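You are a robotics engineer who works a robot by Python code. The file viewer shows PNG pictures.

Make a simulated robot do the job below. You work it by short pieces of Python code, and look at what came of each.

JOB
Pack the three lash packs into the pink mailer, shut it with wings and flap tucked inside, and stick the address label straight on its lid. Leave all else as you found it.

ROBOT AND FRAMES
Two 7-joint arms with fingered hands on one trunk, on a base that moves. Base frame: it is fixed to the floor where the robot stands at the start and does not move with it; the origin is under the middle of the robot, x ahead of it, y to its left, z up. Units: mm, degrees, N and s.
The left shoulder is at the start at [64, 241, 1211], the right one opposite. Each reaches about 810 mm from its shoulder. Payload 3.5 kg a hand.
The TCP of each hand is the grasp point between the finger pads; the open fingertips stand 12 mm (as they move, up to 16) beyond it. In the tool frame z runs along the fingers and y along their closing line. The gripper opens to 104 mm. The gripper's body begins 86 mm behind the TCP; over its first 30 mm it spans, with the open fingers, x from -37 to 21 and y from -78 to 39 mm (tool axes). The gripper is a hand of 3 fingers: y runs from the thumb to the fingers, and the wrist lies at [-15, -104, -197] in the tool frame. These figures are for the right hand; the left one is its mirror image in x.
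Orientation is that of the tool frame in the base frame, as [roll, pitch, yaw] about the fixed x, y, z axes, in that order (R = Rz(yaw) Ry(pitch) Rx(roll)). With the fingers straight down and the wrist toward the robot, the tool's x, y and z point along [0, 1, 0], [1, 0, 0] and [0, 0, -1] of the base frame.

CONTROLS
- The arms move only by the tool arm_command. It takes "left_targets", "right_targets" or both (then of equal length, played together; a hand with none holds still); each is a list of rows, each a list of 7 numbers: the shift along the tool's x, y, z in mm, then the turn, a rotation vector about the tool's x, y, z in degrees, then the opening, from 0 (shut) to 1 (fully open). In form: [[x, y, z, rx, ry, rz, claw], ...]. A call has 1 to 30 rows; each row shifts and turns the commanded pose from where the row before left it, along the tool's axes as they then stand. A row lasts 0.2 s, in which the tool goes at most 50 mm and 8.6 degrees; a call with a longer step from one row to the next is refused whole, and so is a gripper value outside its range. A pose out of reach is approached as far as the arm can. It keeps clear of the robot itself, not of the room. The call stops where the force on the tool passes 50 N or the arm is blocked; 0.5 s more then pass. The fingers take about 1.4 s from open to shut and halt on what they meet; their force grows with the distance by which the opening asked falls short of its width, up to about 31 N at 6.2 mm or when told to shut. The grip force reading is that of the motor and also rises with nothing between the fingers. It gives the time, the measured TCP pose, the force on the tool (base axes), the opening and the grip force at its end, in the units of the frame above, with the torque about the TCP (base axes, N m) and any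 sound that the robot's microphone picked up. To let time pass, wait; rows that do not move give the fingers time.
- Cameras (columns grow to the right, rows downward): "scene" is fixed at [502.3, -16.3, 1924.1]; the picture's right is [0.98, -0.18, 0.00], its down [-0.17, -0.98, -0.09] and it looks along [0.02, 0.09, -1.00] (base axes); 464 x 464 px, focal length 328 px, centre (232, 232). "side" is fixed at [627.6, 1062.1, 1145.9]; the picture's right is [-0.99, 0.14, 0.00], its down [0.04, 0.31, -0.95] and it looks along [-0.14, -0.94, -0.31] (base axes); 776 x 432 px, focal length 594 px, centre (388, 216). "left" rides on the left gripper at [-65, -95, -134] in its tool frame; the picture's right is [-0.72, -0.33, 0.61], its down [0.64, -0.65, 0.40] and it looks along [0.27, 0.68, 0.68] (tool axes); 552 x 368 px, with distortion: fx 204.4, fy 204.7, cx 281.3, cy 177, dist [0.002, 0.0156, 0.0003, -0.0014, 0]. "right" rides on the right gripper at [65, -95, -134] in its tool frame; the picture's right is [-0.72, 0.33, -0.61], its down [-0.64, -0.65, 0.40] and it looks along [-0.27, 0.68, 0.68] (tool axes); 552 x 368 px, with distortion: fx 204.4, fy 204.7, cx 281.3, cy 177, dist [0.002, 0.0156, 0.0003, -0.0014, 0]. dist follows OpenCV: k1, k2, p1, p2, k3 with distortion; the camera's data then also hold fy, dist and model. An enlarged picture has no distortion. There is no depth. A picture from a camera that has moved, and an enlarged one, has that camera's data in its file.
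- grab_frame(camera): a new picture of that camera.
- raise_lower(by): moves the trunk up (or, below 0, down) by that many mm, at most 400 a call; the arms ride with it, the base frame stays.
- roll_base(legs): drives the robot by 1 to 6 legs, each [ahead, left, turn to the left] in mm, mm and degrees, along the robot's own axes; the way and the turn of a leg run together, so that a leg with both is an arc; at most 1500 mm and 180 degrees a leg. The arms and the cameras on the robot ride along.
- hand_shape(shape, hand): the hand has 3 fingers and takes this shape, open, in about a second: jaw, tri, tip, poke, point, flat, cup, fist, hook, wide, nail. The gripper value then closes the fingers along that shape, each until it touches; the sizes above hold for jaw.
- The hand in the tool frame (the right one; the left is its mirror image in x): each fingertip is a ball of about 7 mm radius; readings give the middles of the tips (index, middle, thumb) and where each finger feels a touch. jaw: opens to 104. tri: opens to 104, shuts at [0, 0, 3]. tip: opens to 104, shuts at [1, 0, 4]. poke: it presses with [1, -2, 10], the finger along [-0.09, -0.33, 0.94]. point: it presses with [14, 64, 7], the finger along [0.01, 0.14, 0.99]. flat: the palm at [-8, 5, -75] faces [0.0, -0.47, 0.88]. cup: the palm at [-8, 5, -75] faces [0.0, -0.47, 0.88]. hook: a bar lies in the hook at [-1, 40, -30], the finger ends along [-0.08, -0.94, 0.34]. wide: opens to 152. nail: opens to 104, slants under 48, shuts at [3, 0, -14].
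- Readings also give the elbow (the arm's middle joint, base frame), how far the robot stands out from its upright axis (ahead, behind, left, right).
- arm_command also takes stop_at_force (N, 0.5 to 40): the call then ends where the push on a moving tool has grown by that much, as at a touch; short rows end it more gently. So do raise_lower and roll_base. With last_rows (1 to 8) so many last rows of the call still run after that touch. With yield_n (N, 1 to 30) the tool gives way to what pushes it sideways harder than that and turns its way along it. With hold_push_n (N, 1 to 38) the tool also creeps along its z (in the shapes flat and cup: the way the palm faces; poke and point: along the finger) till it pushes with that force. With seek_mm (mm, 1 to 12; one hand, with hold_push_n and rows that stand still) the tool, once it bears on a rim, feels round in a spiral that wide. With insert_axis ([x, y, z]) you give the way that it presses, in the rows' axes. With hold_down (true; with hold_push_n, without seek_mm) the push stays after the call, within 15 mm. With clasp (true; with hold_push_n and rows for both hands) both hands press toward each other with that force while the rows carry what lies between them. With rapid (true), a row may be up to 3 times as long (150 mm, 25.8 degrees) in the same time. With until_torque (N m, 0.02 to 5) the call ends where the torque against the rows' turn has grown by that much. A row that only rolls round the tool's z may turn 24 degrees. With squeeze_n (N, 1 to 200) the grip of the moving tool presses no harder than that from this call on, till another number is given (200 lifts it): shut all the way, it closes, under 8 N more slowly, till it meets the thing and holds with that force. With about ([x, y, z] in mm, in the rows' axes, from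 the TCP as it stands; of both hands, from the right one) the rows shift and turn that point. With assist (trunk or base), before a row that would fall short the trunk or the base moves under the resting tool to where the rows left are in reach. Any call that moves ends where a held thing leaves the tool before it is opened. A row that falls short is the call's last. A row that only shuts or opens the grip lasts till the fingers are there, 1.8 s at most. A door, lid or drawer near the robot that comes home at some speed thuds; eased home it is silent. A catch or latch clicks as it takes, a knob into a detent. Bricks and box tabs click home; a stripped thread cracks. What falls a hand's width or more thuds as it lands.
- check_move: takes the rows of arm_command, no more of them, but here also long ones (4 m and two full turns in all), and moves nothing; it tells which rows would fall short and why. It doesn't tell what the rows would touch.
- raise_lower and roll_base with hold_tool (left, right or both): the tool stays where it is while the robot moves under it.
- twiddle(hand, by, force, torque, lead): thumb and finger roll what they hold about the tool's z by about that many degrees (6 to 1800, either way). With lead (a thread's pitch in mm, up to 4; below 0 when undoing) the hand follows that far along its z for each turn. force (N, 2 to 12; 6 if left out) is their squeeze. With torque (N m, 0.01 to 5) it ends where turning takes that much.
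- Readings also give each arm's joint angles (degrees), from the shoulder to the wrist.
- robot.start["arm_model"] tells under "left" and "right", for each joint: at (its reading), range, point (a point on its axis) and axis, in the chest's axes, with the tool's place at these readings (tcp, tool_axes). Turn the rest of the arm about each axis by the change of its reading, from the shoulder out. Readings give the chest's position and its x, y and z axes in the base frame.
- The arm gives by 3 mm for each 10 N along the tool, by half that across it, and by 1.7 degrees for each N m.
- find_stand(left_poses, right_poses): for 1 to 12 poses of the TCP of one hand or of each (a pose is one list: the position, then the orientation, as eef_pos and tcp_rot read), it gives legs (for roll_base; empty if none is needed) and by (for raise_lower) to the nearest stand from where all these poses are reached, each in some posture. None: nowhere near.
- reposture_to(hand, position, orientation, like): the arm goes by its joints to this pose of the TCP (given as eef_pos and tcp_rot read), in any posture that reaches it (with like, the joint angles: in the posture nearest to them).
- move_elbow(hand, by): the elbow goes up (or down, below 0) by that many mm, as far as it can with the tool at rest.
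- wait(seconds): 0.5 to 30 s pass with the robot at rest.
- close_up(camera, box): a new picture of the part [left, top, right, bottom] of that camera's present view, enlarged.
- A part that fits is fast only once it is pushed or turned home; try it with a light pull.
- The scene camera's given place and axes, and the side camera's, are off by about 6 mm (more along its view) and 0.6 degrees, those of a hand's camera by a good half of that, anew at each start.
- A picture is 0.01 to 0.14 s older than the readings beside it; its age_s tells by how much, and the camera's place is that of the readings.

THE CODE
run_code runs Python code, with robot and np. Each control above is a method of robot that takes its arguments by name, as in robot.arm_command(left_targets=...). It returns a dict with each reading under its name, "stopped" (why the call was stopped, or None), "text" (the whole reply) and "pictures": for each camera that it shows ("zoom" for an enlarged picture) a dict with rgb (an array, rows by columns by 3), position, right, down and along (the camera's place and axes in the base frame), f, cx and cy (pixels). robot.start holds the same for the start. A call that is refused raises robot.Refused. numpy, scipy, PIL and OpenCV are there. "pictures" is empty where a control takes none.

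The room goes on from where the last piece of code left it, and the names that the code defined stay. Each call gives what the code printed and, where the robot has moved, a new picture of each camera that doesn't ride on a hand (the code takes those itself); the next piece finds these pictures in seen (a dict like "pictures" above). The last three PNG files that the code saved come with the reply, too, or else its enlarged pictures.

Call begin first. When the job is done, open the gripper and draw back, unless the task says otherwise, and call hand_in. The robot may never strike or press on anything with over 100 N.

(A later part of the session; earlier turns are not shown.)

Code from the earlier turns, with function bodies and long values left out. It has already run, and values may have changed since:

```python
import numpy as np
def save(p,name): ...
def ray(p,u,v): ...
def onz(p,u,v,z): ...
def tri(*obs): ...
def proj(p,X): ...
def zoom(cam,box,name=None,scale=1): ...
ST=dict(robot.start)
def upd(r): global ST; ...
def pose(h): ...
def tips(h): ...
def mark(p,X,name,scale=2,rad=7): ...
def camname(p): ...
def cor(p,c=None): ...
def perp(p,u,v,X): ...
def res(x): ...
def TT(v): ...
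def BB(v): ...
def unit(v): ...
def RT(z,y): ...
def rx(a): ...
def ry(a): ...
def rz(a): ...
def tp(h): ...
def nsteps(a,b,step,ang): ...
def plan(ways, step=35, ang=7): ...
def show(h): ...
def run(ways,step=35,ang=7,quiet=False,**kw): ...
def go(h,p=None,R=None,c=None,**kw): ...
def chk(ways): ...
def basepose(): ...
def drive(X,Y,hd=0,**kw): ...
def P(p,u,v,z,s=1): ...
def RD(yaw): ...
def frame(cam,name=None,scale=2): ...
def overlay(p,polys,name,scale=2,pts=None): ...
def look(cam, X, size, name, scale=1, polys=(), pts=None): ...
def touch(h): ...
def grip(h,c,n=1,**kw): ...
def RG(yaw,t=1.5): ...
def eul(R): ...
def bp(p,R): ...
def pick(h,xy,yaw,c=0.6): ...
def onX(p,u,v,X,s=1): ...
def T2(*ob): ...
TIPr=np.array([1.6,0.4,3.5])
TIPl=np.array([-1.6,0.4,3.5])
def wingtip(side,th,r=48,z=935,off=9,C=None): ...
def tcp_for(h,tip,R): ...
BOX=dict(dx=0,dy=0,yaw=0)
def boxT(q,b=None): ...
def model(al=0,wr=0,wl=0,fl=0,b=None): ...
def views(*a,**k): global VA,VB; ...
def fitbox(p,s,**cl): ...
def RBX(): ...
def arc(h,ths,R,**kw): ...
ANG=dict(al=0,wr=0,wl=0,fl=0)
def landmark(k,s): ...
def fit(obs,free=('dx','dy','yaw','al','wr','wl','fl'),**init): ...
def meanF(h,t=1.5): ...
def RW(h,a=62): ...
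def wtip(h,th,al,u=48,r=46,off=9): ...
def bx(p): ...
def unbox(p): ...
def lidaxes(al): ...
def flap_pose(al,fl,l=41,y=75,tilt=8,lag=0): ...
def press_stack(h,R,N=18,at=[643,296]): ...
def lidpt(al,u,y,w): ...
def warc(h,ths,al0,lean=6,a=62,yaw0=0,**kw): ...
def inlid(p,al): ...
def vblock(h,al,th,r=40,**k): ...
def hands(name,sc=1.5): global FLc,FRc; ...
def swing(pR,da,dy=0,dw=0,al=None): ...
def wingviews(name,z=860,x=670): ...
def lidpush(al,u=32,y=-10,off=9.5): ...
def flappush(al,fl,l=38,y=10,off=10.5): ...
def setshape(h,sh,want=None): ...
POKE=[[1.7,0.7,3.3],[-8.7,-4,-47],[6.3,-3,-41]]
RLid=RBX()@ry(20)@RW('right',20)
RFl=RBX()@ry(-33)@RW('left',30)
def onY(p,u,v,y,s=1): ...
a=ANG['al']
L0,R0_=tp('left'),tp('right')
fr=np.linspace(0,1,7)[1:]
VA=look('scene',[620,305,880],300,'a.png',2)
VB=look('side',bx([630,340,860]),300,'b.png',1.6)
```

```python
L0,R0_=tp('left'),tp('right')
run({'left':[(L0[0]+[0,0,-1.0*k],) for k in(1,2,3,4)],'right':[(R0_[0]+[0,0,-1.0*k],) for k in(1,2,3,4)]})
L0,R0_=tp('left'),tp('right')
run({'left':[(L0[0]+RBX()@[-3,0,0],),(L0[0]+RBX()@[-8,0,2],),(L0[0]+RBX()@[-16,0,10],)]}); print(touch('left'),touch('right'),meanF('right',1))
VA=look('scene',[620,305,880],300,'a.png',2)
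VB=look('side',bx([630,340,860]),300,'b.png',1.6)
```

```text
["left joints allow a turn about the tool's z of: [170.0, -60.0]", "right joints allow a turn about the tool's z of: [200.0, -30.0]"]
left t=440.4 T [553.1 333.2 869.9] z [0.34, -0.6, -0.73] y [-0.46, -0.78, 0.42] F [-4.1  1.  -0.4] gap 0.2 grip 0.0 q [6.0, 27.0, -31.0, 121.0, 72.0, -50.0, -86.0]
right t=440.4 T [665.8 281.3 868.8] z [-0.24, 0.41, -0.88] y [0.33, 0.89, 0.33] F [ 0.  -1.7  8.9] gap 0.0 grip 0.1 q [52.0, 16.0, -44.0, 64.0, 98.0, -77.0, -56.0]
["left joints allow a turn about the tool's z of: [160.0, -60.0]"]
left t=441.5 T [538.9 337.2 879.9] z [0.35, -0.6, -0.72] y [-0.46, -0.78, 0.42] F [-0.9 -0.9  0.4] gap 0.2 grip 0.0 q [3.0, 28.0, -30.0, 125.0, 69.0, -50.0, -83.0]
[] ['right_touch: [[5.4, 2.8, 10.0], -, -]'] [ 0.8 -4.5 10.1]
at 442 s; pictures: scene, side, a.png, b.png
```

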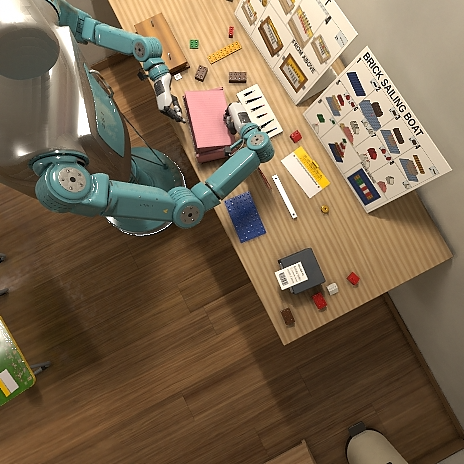

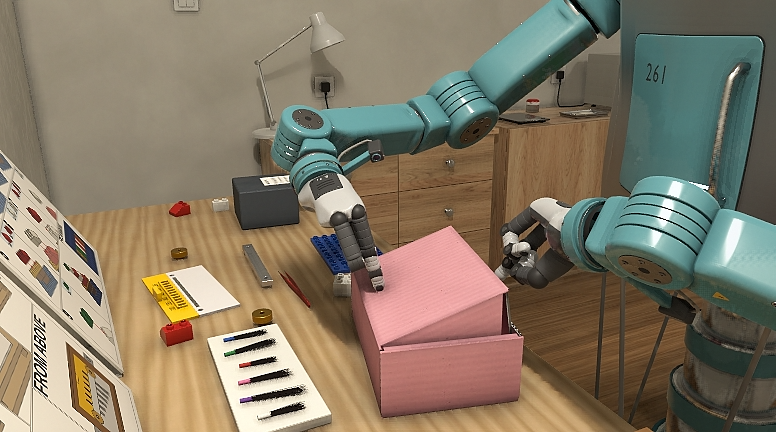

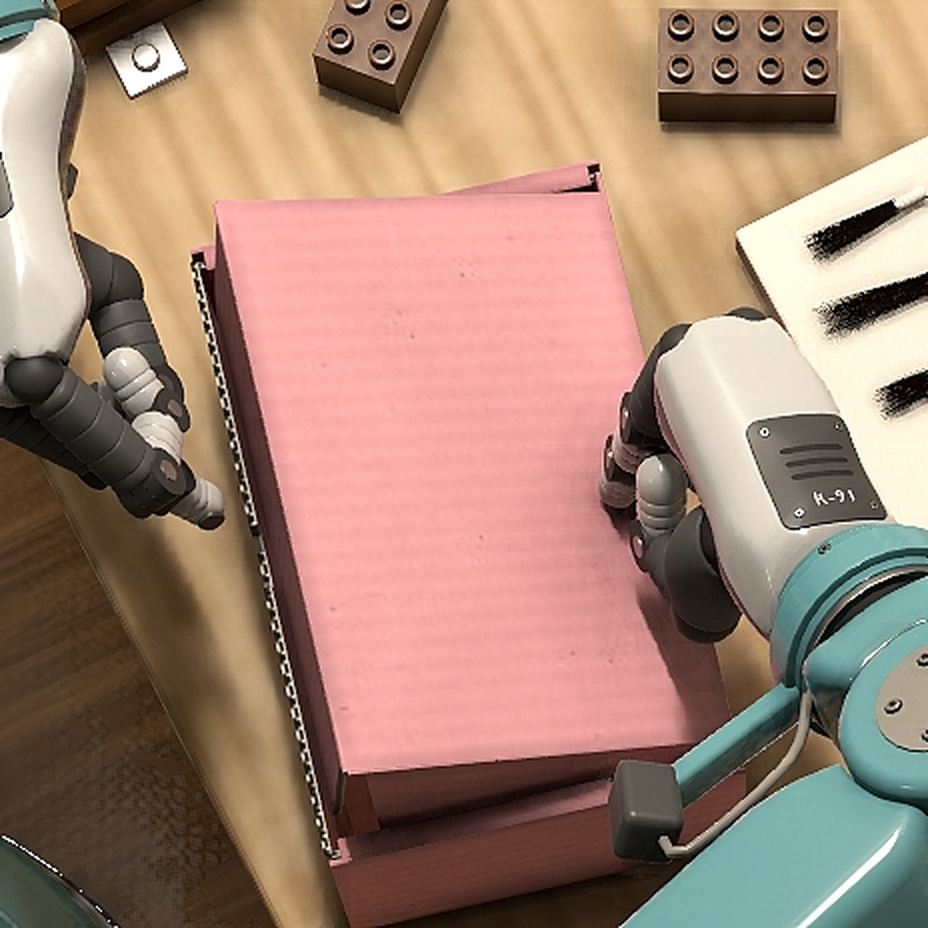

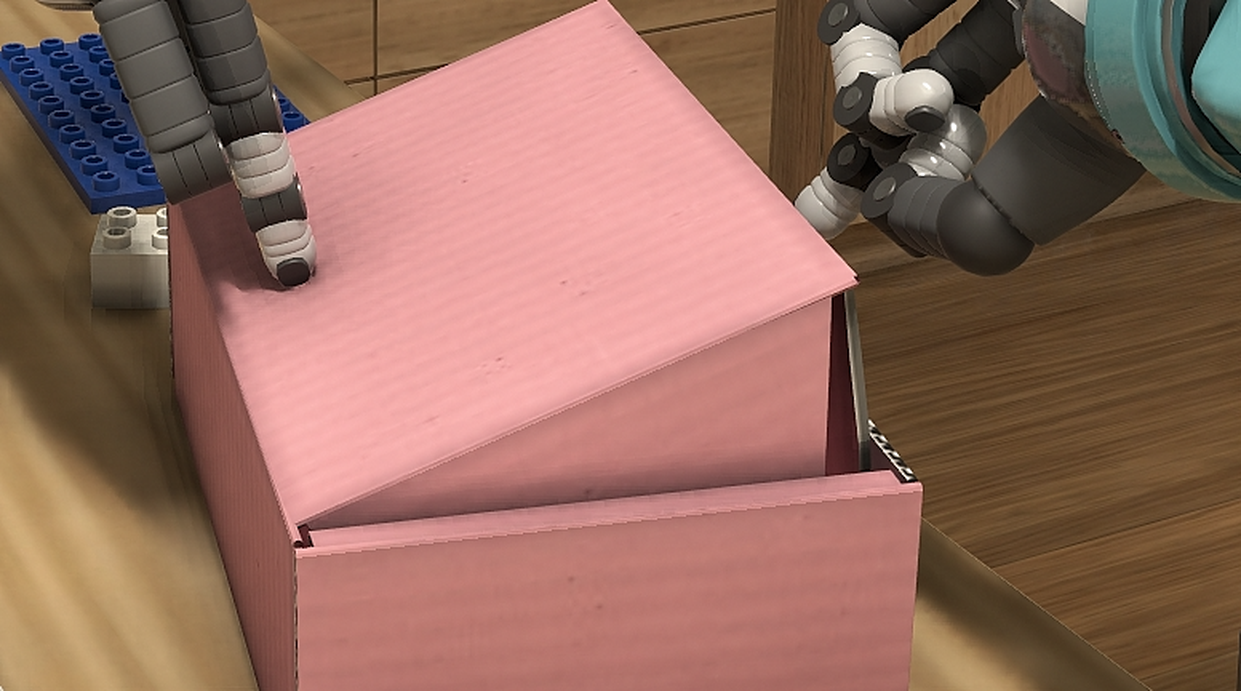

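```python
import inspect
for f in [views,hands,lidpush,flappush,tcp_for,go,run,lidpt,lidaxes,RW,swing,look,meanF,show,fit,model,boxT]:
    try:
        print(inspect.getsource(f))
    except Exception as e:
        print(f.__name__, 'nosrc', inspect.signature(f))
print(BOX,ANG)
print(tp('left'),tp('right'))
views('v')
```

```text
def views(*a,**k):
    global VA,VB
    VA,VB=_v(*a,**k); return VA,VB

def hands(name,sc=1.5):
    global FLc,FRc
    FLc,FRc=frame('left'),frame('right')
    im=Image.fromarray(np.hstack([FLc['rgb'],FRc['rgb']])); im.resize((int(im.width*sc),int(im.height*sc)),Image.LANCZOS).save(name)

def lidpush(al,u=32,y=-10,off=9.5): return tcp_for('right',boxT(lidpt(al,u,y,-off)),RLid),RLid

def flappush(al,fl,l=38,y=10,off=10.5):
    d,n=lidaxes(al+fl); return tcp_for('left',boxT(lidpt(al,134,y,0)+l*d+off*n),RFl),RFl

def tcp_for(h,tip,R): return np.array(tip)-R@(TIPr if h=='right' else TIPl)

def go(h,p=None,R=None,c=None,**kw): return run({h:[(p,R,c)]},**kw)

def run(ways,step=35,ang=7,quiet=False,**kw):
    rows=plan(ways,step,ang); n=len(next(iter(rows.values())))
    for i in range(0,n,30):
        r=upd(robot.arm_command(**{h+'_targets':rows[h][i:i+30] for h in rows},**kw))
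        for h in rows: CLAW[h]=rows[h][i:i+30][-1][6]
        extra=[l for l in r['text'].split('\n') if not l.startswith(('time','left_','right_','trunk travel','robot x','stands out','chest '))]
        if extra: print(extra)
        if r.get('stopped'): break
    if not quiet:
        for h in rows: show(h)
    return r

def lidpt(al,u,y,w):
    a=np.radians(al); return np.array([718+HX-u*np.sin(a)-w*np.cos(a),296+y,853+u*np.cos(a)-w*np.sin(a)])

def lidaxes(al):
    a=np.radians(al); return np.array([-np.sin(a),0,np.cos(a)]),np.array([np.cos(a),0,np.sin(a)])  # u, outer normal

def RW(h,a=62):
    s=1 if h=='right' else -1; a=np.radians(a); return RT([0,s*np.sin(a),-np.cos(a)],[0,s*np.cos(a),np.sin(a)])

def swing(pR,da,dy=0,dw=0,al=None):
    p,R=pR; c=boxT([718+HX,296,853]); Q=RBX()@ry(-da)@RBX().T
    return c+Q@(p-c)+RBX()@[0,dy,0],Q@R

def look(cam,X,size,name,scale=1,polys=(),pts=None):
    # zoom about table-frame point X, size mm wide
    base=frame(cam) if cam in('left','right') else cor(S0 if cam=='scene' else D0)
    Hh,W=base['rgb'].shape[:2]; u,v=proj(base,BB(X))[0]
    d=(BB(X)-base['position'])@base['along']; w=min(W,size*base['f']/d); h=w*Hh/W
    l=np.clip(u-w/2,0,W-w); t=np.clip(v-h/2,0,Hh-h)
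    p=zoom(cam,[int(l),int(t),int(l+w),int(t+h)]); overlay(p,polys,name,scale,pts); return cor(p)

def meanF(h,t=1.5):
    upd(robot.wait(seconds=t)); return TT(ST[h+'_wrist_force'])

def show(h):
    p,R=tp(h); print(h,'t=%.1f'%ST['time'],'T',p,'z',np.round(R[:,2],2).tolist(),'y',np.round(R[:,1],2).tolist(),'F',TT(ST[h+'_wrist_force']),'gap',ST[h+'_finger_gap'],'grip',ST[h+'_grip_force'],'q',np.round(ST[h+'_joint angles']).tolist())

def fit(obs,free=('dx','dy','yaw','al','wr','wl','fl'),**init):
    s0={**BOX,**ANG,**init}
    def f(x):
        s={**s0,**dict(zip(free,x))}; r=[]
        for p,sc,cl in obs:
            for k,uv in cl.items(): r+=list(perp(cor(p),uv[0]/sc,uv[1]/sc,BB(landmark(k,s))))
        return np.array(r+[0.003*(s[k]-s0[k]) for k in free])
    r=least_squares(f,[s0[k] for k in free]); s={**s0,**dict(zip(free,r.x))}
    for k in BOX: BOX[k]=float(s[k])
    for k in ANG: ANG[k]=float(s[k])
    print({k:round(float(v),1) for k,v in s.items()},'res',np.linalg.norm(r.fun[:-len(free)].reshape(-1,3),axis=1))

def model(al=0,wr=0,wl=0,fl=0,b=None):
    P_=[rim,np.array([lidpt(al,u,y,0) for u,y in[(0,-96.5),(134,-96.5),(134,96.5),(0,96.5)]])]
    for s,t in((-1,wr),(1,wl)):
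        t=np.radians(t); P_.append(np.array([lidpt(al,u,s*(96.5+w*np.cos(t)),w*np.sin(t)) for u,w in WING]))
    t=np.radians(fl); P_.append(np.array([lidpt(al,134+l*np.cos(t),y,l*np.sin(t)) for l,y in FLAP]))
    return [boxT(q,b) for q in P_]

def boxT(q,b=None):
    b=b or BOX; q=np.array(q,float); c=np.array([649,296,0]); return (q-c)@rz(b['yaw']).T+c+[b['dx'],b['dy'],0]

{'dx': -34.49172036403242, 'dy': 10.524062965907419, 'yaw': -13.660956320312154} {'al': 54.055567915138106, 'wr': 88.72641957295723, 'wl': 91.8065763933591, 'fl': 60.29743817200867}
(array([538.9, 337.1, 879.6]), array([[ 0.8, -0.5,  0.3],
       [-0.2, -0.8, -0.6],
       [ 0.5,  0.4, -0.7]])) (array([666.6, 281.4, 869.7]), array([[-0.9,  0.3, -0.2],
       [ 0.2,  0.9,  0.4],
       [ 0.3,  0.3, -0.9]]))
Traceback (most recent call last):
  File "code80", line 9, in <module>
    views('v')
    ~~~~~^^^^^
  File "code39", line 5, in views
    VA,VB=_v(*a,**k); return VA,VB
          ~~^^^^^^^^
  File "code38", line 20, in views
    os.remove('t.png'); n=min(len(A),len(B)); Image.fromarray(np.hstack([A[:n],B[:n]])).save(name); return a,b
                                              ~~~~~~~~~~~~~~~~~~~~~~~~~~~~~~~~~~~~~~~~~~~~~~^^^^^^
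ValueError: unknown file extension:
at 442 s; pictures: 511_zoom.png, 512_zoom.png
```

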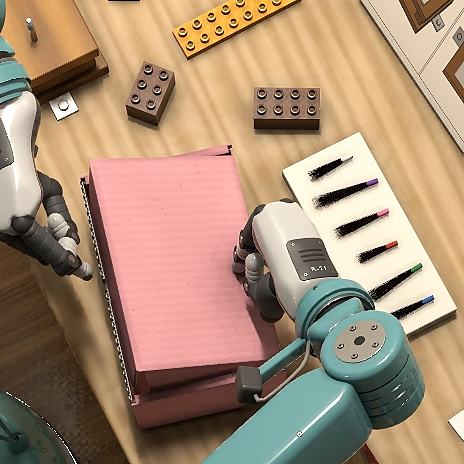

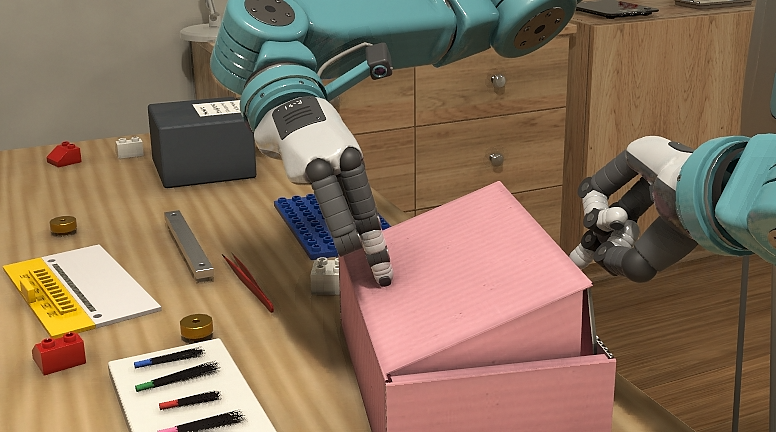

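```python
hands('h.png')
print(TIPl,TIPr,POKE)
print(RFl,RLid)
print(tips('left'),tips('right'))
show('left');show('right')
print(ST['text'] if 'text' in ST else '')
for a in (0,15,30,40):
    R=RBX()@RW('left',a); print(a,R.round(2).tolist())
```

```text
[-1.6  0.4  3.5] [1.6 0.4 3.5] [[1.7, 0.7, 3.3], [-8.7, -4, -47], [6.3, -3, -41]]
[[ 0.8 -0.5  0.3]
 [-0.2 -0.8 -0.6]
 [ 0.5  0.4 -0.7]] [[-0.9  0.3 -0.2]
 [ 0.2  0.9  0.4]
 [ 0.3  0.3 -0.9]]
[[420.  474.4 876.2]
 [406.3 502.8 916.6]
 [395.9 498.3 904.3]] [[555.9 460.4 868.1]
 [583.6 440.2 907.1]
 [568.1 442.8 907.1]]
left t=442.5 T [538.9 337.1 879.6] z [0.34, -0.6, -0.72] y [-0.47, -0.78, 0.42] F [0.  0.1 0.3] gap 0.2 grip 0.1 q [3.0, 28.0, -30.0, 125.0, 69.0, -50.0, -83.0]
right t=442.5 T [666.6 281.4 869.7] z [-0.24, 0.42, -0.88] y [0.33, 0.89, 0.33] F [ 0.8 -4.5 10.1] gap 0.0 grip 0.1 q [52.0, 16.0, -44.0, 64.0, 98.0, -77.0, -56.0]
time: 442.5
left_eef_pos: [421.0, 476.3, 879.6]
left_tcp_rot: [149.9, -33.1, 3.2]
left_wrist_force: [0.0, 0.1, 0.3]
left_mean force: [0.02, 0.09, 0.03]
left_wrist_torque: [-0.02, 0.0, 0.03]
left_finger_gap: 0.2
left_grip_force: 0.1
left_shape: poke
left_fingertips: [[-2.8, 0.5, 2.9], [9.2, -4.4, -46.7], [-6.5, -3.3, -40.9]]
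left_joint angles: [3.4, 28.0, -30.4, 125.3, 69.4, -49.5, -82.9]
left_elbow: [132.7, 822.4, 937.8]
right_eef_pos: [559.2, 459.1, 869.7]
right_tcp_rot: [159.3, -20.3, -176.3]
right_wrist_force: [2.0, -4.1, 10.1]
right_mean force: [1.12, -3.27, 10.63]
right_wrist_torque: [0.05, 0.08, 0.01]
right_finger_gap: 0.0
right_grip_force: 0.1
right_shape: poke
right_fingertips: [[2.4, 0.5, 3.0], [-8.7, -3.9, -47.5], [5.6, -2.4, -41.3]]
right_touch: [[5.1, 3.6, 11.0], -, -]
right_joint angles: [51.8, 16.2, -44.4, 64.2, 97.9, -76.9, -56.3]
right_elbow: [386.9, 161.6, 1014.4]
trunk travel left (down, up): [-307.0, 447.0]
robot x, y, heading: [83.1, 449.7, 3.7]
stands out: [588.0, 240.0, 441.0, 383.0]
chest position: [128.2, 453.4, 1213.6]
chest axes: [[0.9909, 0.0584, -0.121], [-0.0588, 0.9983, 0.0004], [0.1208, 0.0068, 0.9927]]
0 [[0.97, -0.24, 0.0], [-0.24, -0.97, 0.0], [0.0, 0.0, -1.0]]
15 [[0.97, -0.23, -0.06], [-0.24, -0.94, -0.25], [0.0, 0.26, -0.97]]
30 [[0.97, -0.2, -0.12], [-0.24, -0.84, -0.49], [0.0, 0.5, -0.87]]
40 [[0.97, -0.18, -0.15], [-0.24, -0.74, -0.62], [0.0, 0.64, -0.77]]
at 442 s; pictures: h.png
```

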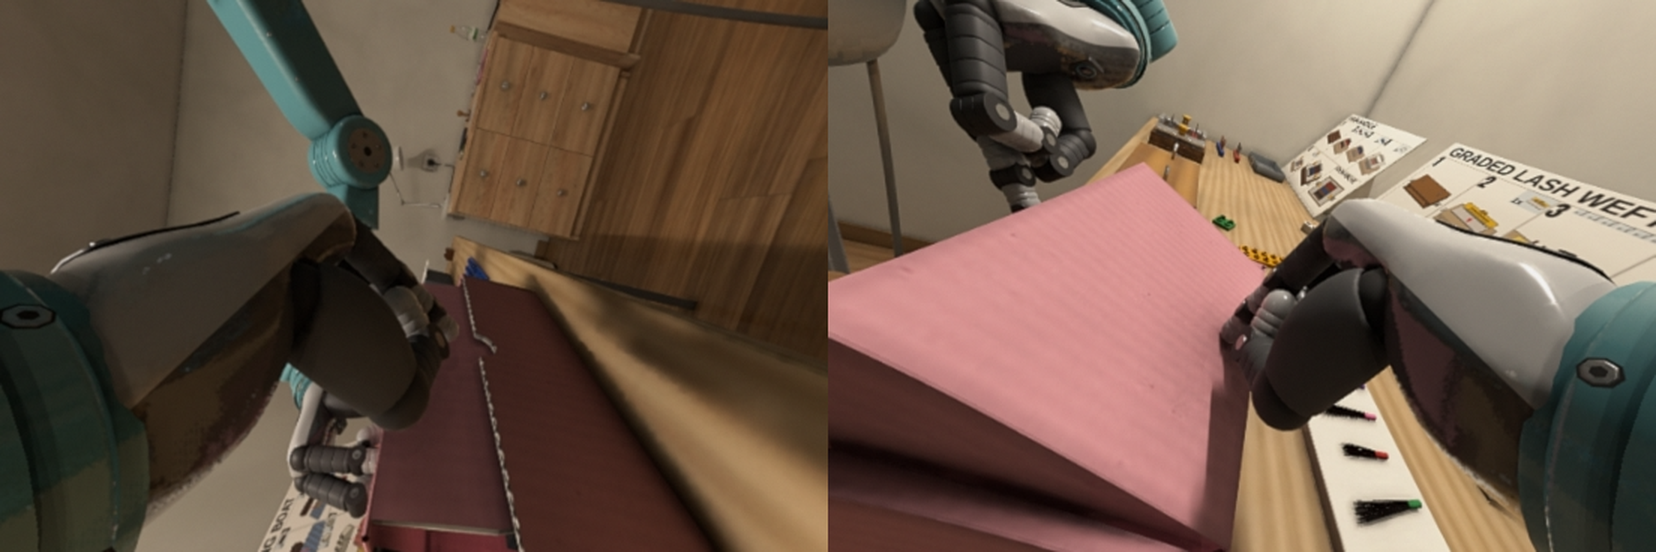

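```python
RL2=RBX()@ry(-10)@RW('left',30)
print(RL2.round(2))
def lidpushL(al,u=116,y=10,off=9,R=None):
    R=RL2 if R is None else R
    return tcp_for('left',boxT(lidpt(al,u,y,-off)),R),R
p0,R0=tp('left')
pa,_=lidpushL(66,off=22)
print(pa,[lidpushL(a)[0].round(0).tolist() for a in (66,75,85,90)])
ways=[(p0+[0,0,55],R0,0),(pa+[0,0,12],RL2,0),(pa,RL2,0)]
print(chk({'left':ways+[(lidpushL(90)[0],RL2,0)]}))
```

```text
[[ 1.  -0.3  0. ]
 [-0.2 -0.8 -0.5]
 [ 0.2  0.5 -0.8]]
[591.2 324.6 923.3] [[586.0, 326.0, 911.0], [579.0, 328.0, 895.0], [574.0, 329.0, 875.0], [573.0, 329.0, 865.0]]
every row is in reach
left fingertips at the last pose, as now bent (base frame): [[453.0, 476.0, 862.0], [456.0, 505.0, 905.0], [443.0, 500.0, 898.0]]
{'stopped': None, 'text': 'every row is in reach\nleft fingertips at the last pose, as now bent (base frame): [[453.0, 476.0, 862.0], [456.0, 505.0, 905.0], [443.0, 500.0, 898.0]]', 'every row is in reach': '', 'left fingertips at the last pose, as now bent (base frame)': [[453.0, 476.0, 862.0], [456.0, 505.0, 905.0], [443.0, 500.0, 898.0]], 'pictures': {}}
at 442 s; pictures: scene, side
```

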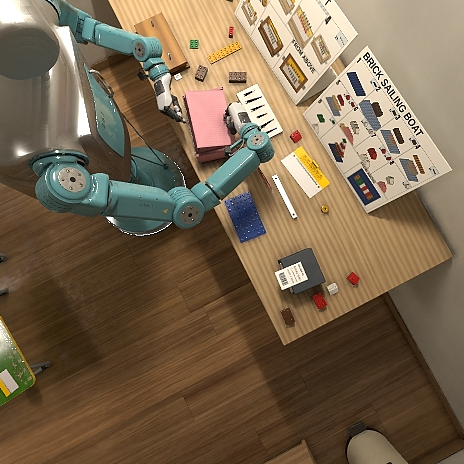

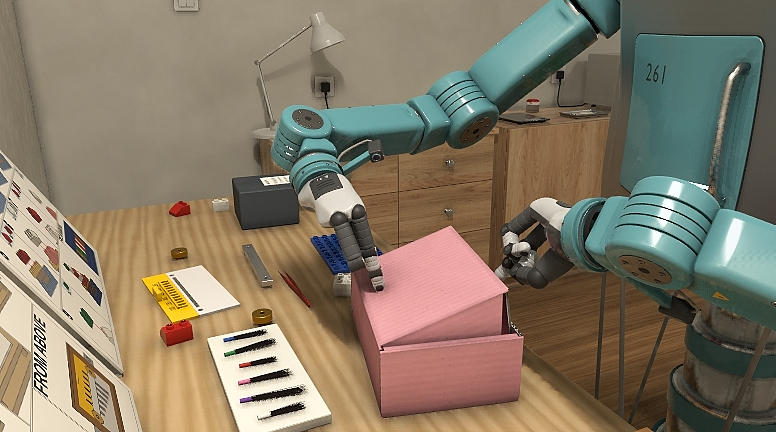

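```python
run({'left':ways},step=25)
r=go('left',lidpushL(68)[0],RL2,0,step=3,stop_at_force=2)
show('right'); print(touch('left'))
views('v.png')
```

```text
["left joints allow a turn about the tool's z of: [260.0, -70.0]"]
left t=444.5 T [591.6 323.6 921.7] z [0.03, -0.52, -0.85] y [-0.29, -0.82, 0.49] F [-0.4 -0.2 -0.6] gap 0.2 grip 0.1 q [24.0, 22.0, -28.0, 113.0, 79.0, -67.0, -59.0]
["left joints allow a turn about the tool's z of: [260.0, -70.0]"]
left t=446.2 T [583.9 328.2 909.5] z [0.03, -0.52, -0.85] y [-0.29, -0.82, 0.49] F [0.2 0.4 0.2] gap 0.2 grip 0.0 q [21.0, 22.0, -28.0, 113.0, 79.0, -67.0, -61.0]
right t=446.2 T [667.1 284.5 868. ] z [-0.24, 0.42, -0.88] y [0.33, 0.89, 0.33] F [2.8 0.2 9.2] gap 0.0 grip 0.1 q [52.0, 16.0, -44.0, 64.0, 98.0, -77.0, -56.0]
[]
at 446 s; pictures: scene, side, v.png
```

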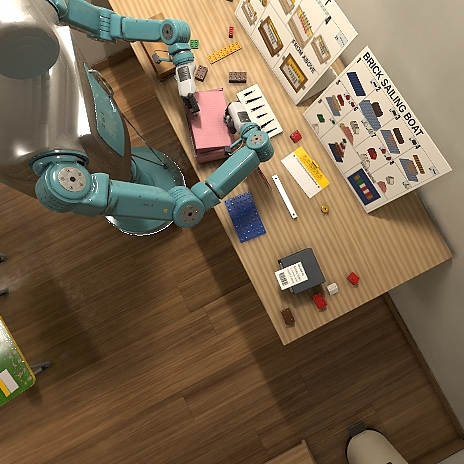

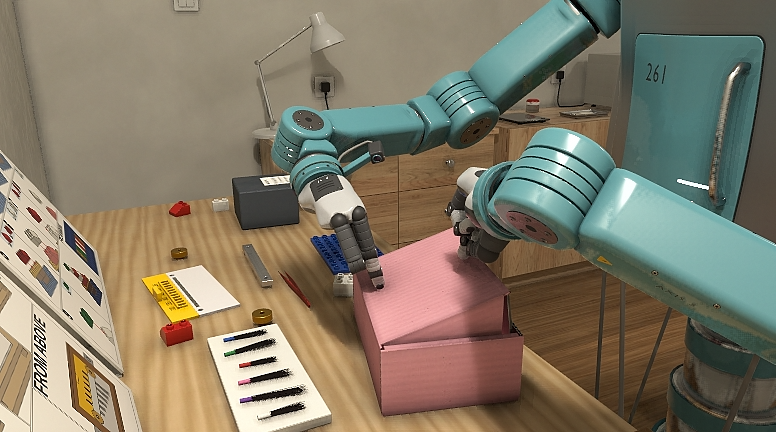

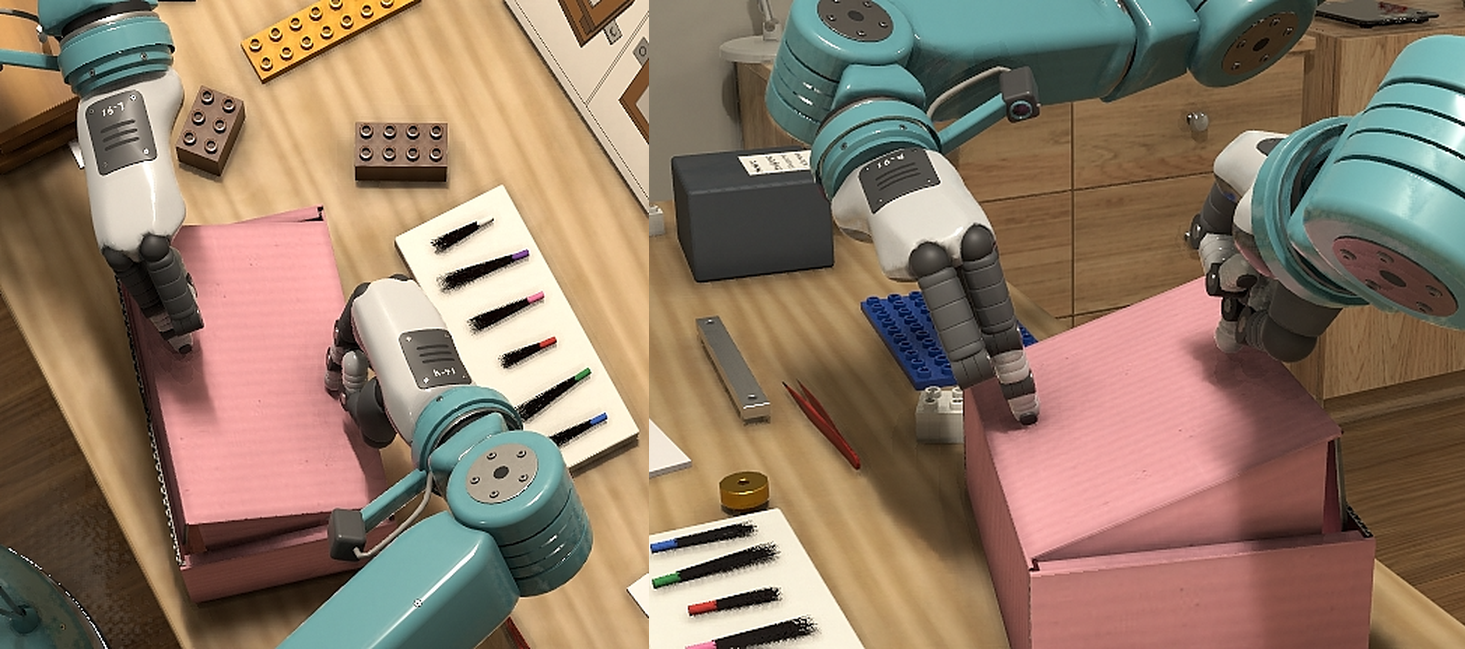

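```python
for a in (71,74,77,80):
    r=go('left',lidpushL(a,off=8)[0],RL2,0,step=3,quiet=True,stop_at_force=8)
    print(a,tp('left')[0],TT(ST['left_wrist_force']),TT(ST['right_wrist_force']),touch('left'),r['stopped'])
    if r['stopped']: break
views('v.png'); hands('h.png')
```

```text
["left joints allow a turn about the tool's z of: [260.0, -70.0]"]
71 [581.  325.8 901.5] [ 0.5  0.5 -0.2] [1.7 0.7 8.1] [] None
["left joints allow a turn about the tool's z of: [250.0, -70.0]"]
74 [579.5 328.2 895.2] [ 0.2 -0.4  0.8] [1.9 0.4 8.1] ['left_touch: [[-5.1, -1.9, 7.6], -, -]'] None
["left joints allow a turn about the tool's z of: [250.0, -70.0]"]
77 [578.6 328.3 891.2] [1.  0.3 1.2] [ 1.7 -0.7  4.9] ['left_touch: [[-3.8, -2.3, 8.2], -, -]'] None
["left joints allow a turn about the tool's z of: [250.0, -60.0]"]
80 [575.1 329.4 883. ] [ 0.8 -0.   1.9] [0.2 1.1 3.8] ['left_touch: [[-3.6, -1.6, 8.8], -, -]'] None
at 450 s; pictures: scene, side, v.png, h.png
```

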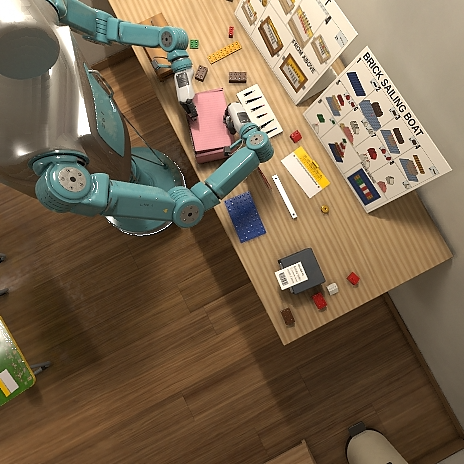

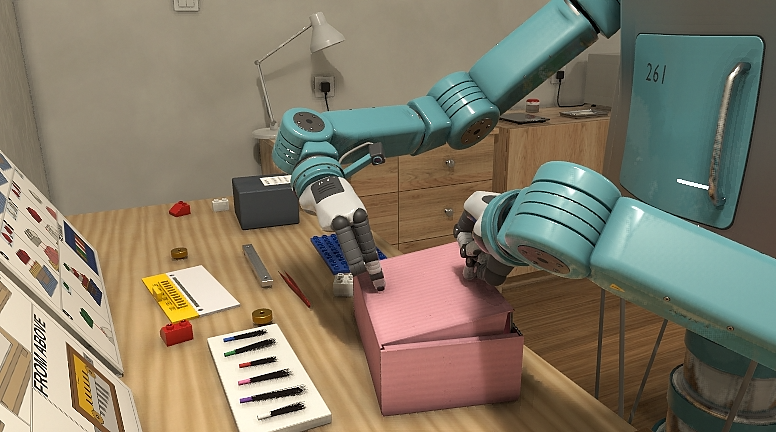

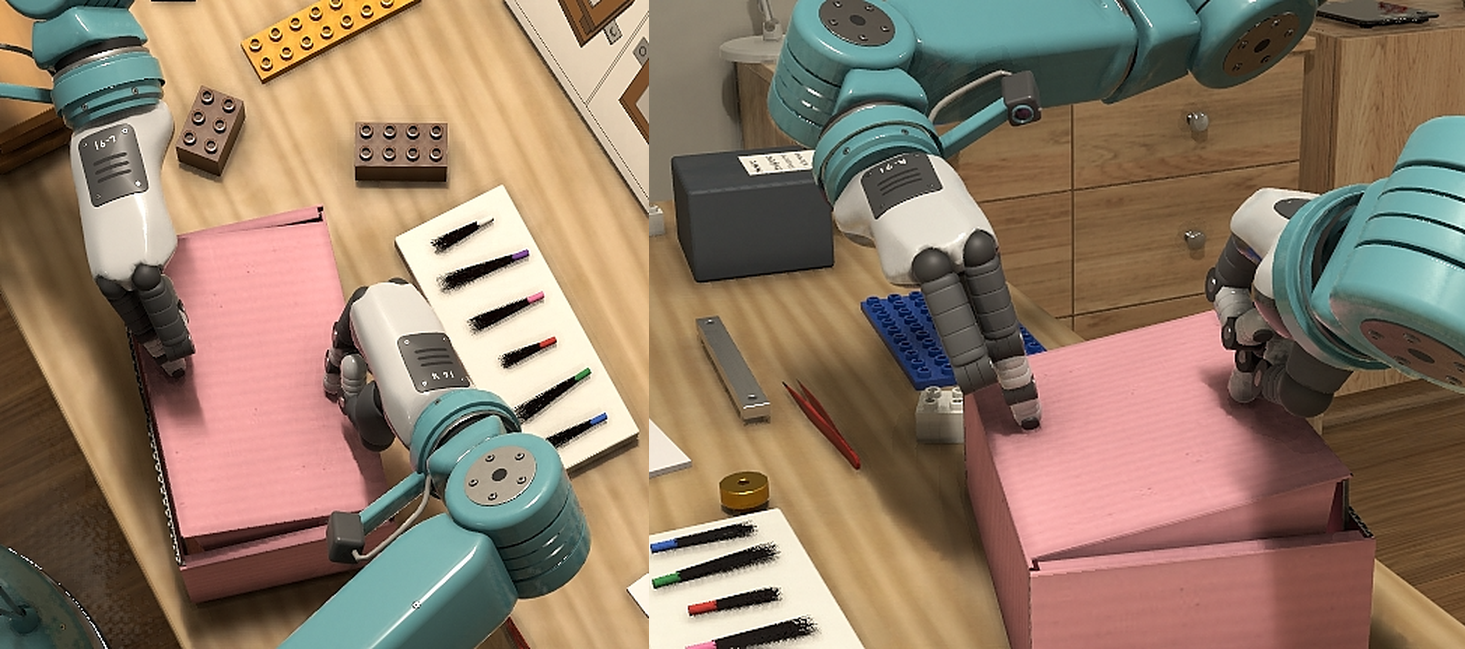

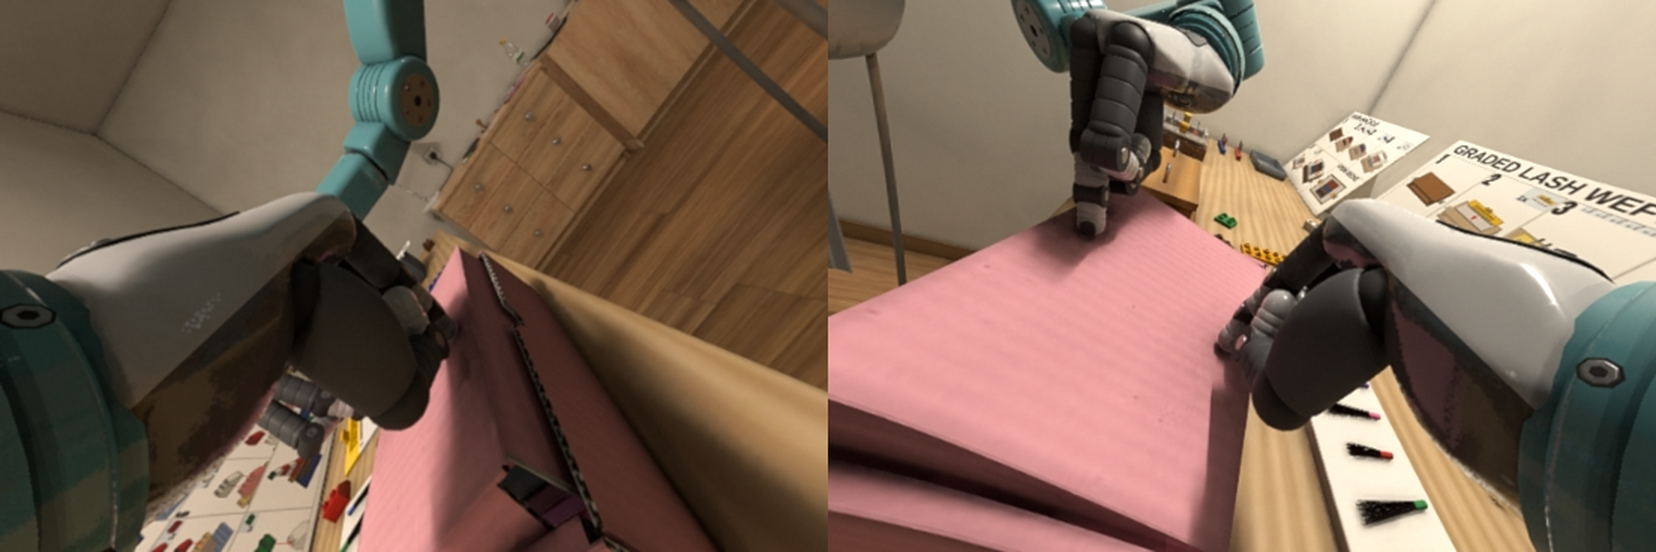

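```python
p,R=tp('right'); go('right',p+[0,0,12],R,0,step=6)
for a in (83,86,88,90,91.5):
    r=go('left',lidpushL(a,off=8)[0],RL2,0,step=2,quiet=True,stop_at_force=8)
    print(a,tp('left')[0],TT(ST['left_wrist_force']),TT(ST['right_wrist_force']),touch('left'),r['stopped'])
    if r['stopped']: break
print(meanF('left',1))
views('v.png'); hands('h.png')
```

```text
["right joints allow a turn about the tool's z of: [200.0, -40.0]"]
right t=451.3 T [664.9 283.6 876.3] z [-0.24, 0.41, -0.88] y [0.33, 0.89, 0.32] F [ 0.2 -0.2 -0.2] gap 0.0 grip 0.2 q [52.0, 17.0, -44.0, 66.0, 97.0, -77.0, -54.0]
["left joints allow a turn about the tool's z of: [250.0, -60.0]"]
83 [575.1 327.9 878.8] [0.  0.5 1.5] [-0.3 -0.9  1.1] ['left_touch: [[-3.6, -0.4, 9.1], -, -]'] None
["left joints allow a turn about the tool's z of: [250.0, -60.0]"]
86 [573.8 328.5 871.1] [ 0.9 -0.3  2. ] [-0.3 -1.3 -0.5] ['left_touch: [[-4.6, -3.3, 6.9], -, -]'] None
["left joints allow a turn about the tool's z of: [250.0, -60.0]"]
88 [571.8 328.6 868.6] [1.8 0.4 1.7] [ 0.3  0.4 -0.4] ['left_touch: [[-3.5, 1.5, 9.5], -, -]'] None
["left joints allow a turn about the tool's z of: [250.0, -60.0]"]
90 [573.4 329.5 864.1] [-0.1 -0.5  0.6] [ 0.7 -0.1  0. ] ['left_touch: [[-3.3, -4.0, 7.0], -, -]'] None
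["left joints allow a turn about the tool's z of: [250.0, -60.0]"]
91.5 [571.8 329.6 860.9] [0.3 0.9 1.3] [-0.7  0.1  0.4] ['left_touch: [[-3.1, -4.3, 8.0], -, -]'] None
[ 0.  -0.3  0.6]
at 457 s; pictures: scene, side, v.png, h.png
```

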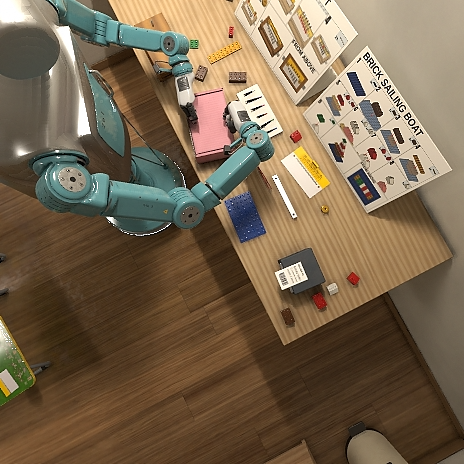

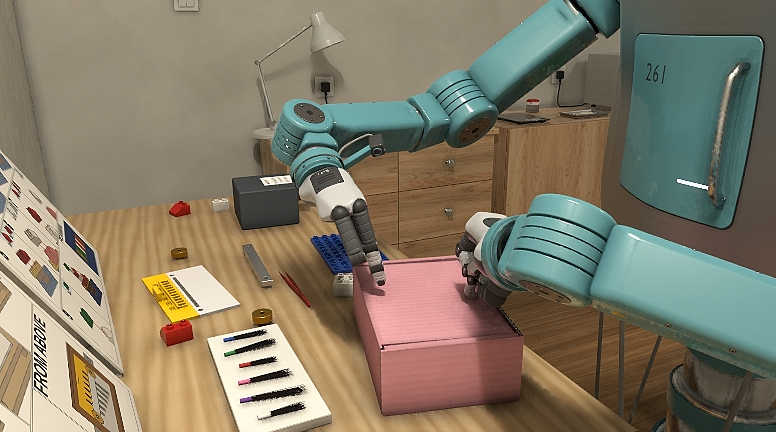

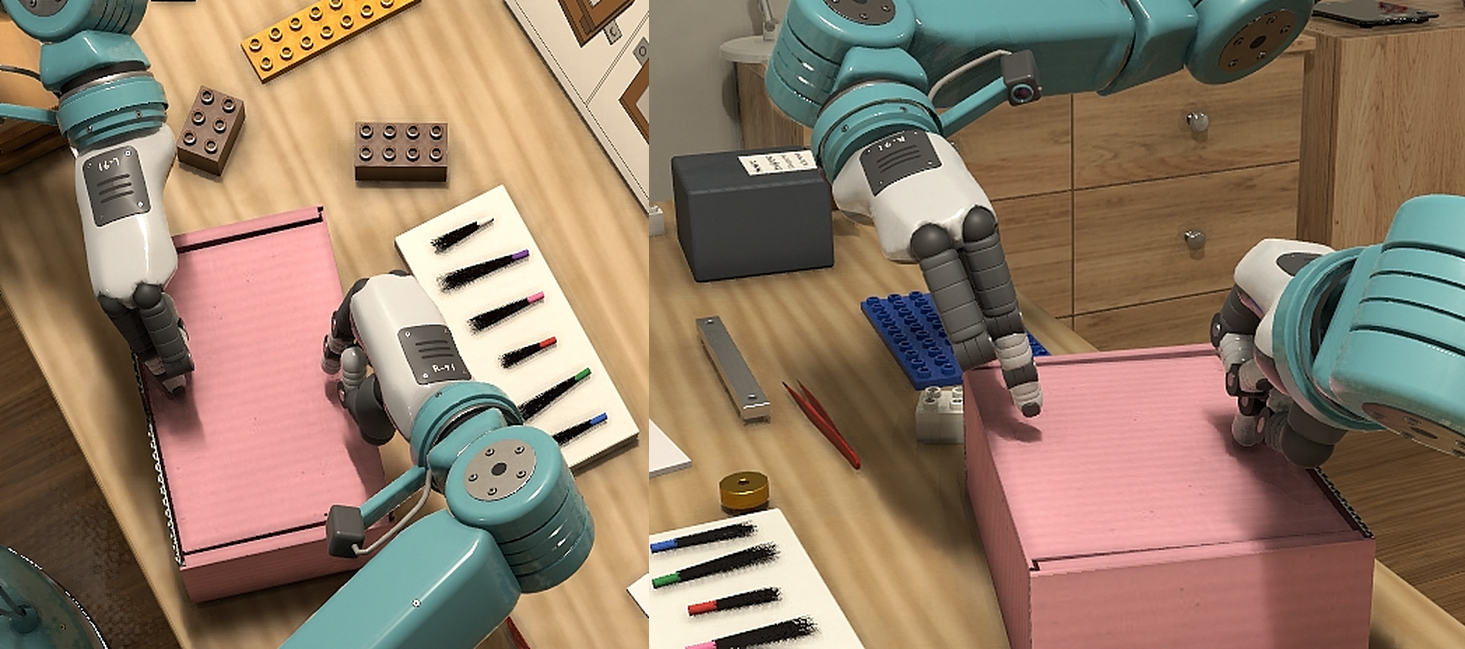

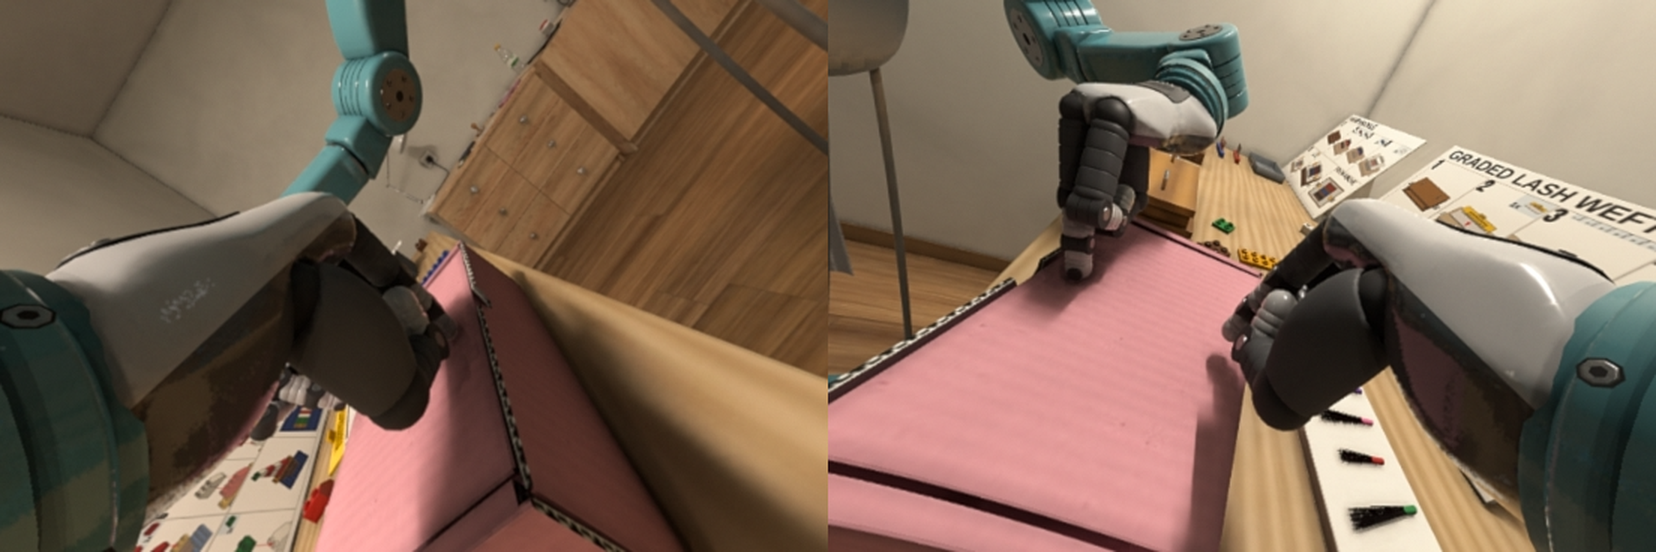

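```python
p0,R=tp('left')
for dz in (1.5,3,4.5):
    r=go('left',p0-[0,0,dz],RL2,0,step=1,quiet=True,stop_at_force=4)
    F=meanF('left',0.6)
    print(dz,tp('left')[0],F,touch('left'),r['stopped'])
    if r['stopped'] or F[2]>3: break
views('v.png'); hands('h.png')
```

```text
["left joints allow a turn about the tool's z of: [250.0, -60.0]"]
1.5 [571.2 329.6 859.7] [-0.3 -0.6  0.7] ['left_touch: [[-2.7, -2.9, 8.3], -, -]'] None
["left joints allow a turn about the tool's z of: [250.0, -60.0]"]
3 [572.2 329.8 858.7] [ 1.8 -0.3  2.7] ['left_touch: [[-3.2, -2.7, 8.3], -, -]'] None
STOPPED: stopped in row 3 (left hand): the force on the tool changed by as much as was asked; the commanded pose now lies on the row's line, as far along as the tool got
["left joints allow a turn about the tool's z of: [250.0, -60.0]", "stopped in row 3 (left hand): the force on the tool changed by as much as was asked; the commanded pose now lies on the row's line, as far along as the tool got"]
4.5 [572.1 329.4 858.6] [-0.4 -0.1  1.8] ['left_touch: [[-3.6, -2.0, 8.5], -, -]'] stopped in row 3 (left hand): the force on the tool changed by as much as was asked; the commanded pose now lies on the row's line, as far along as the tool got
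at 462 s; pictures: scene, side, v.png, h.png
```

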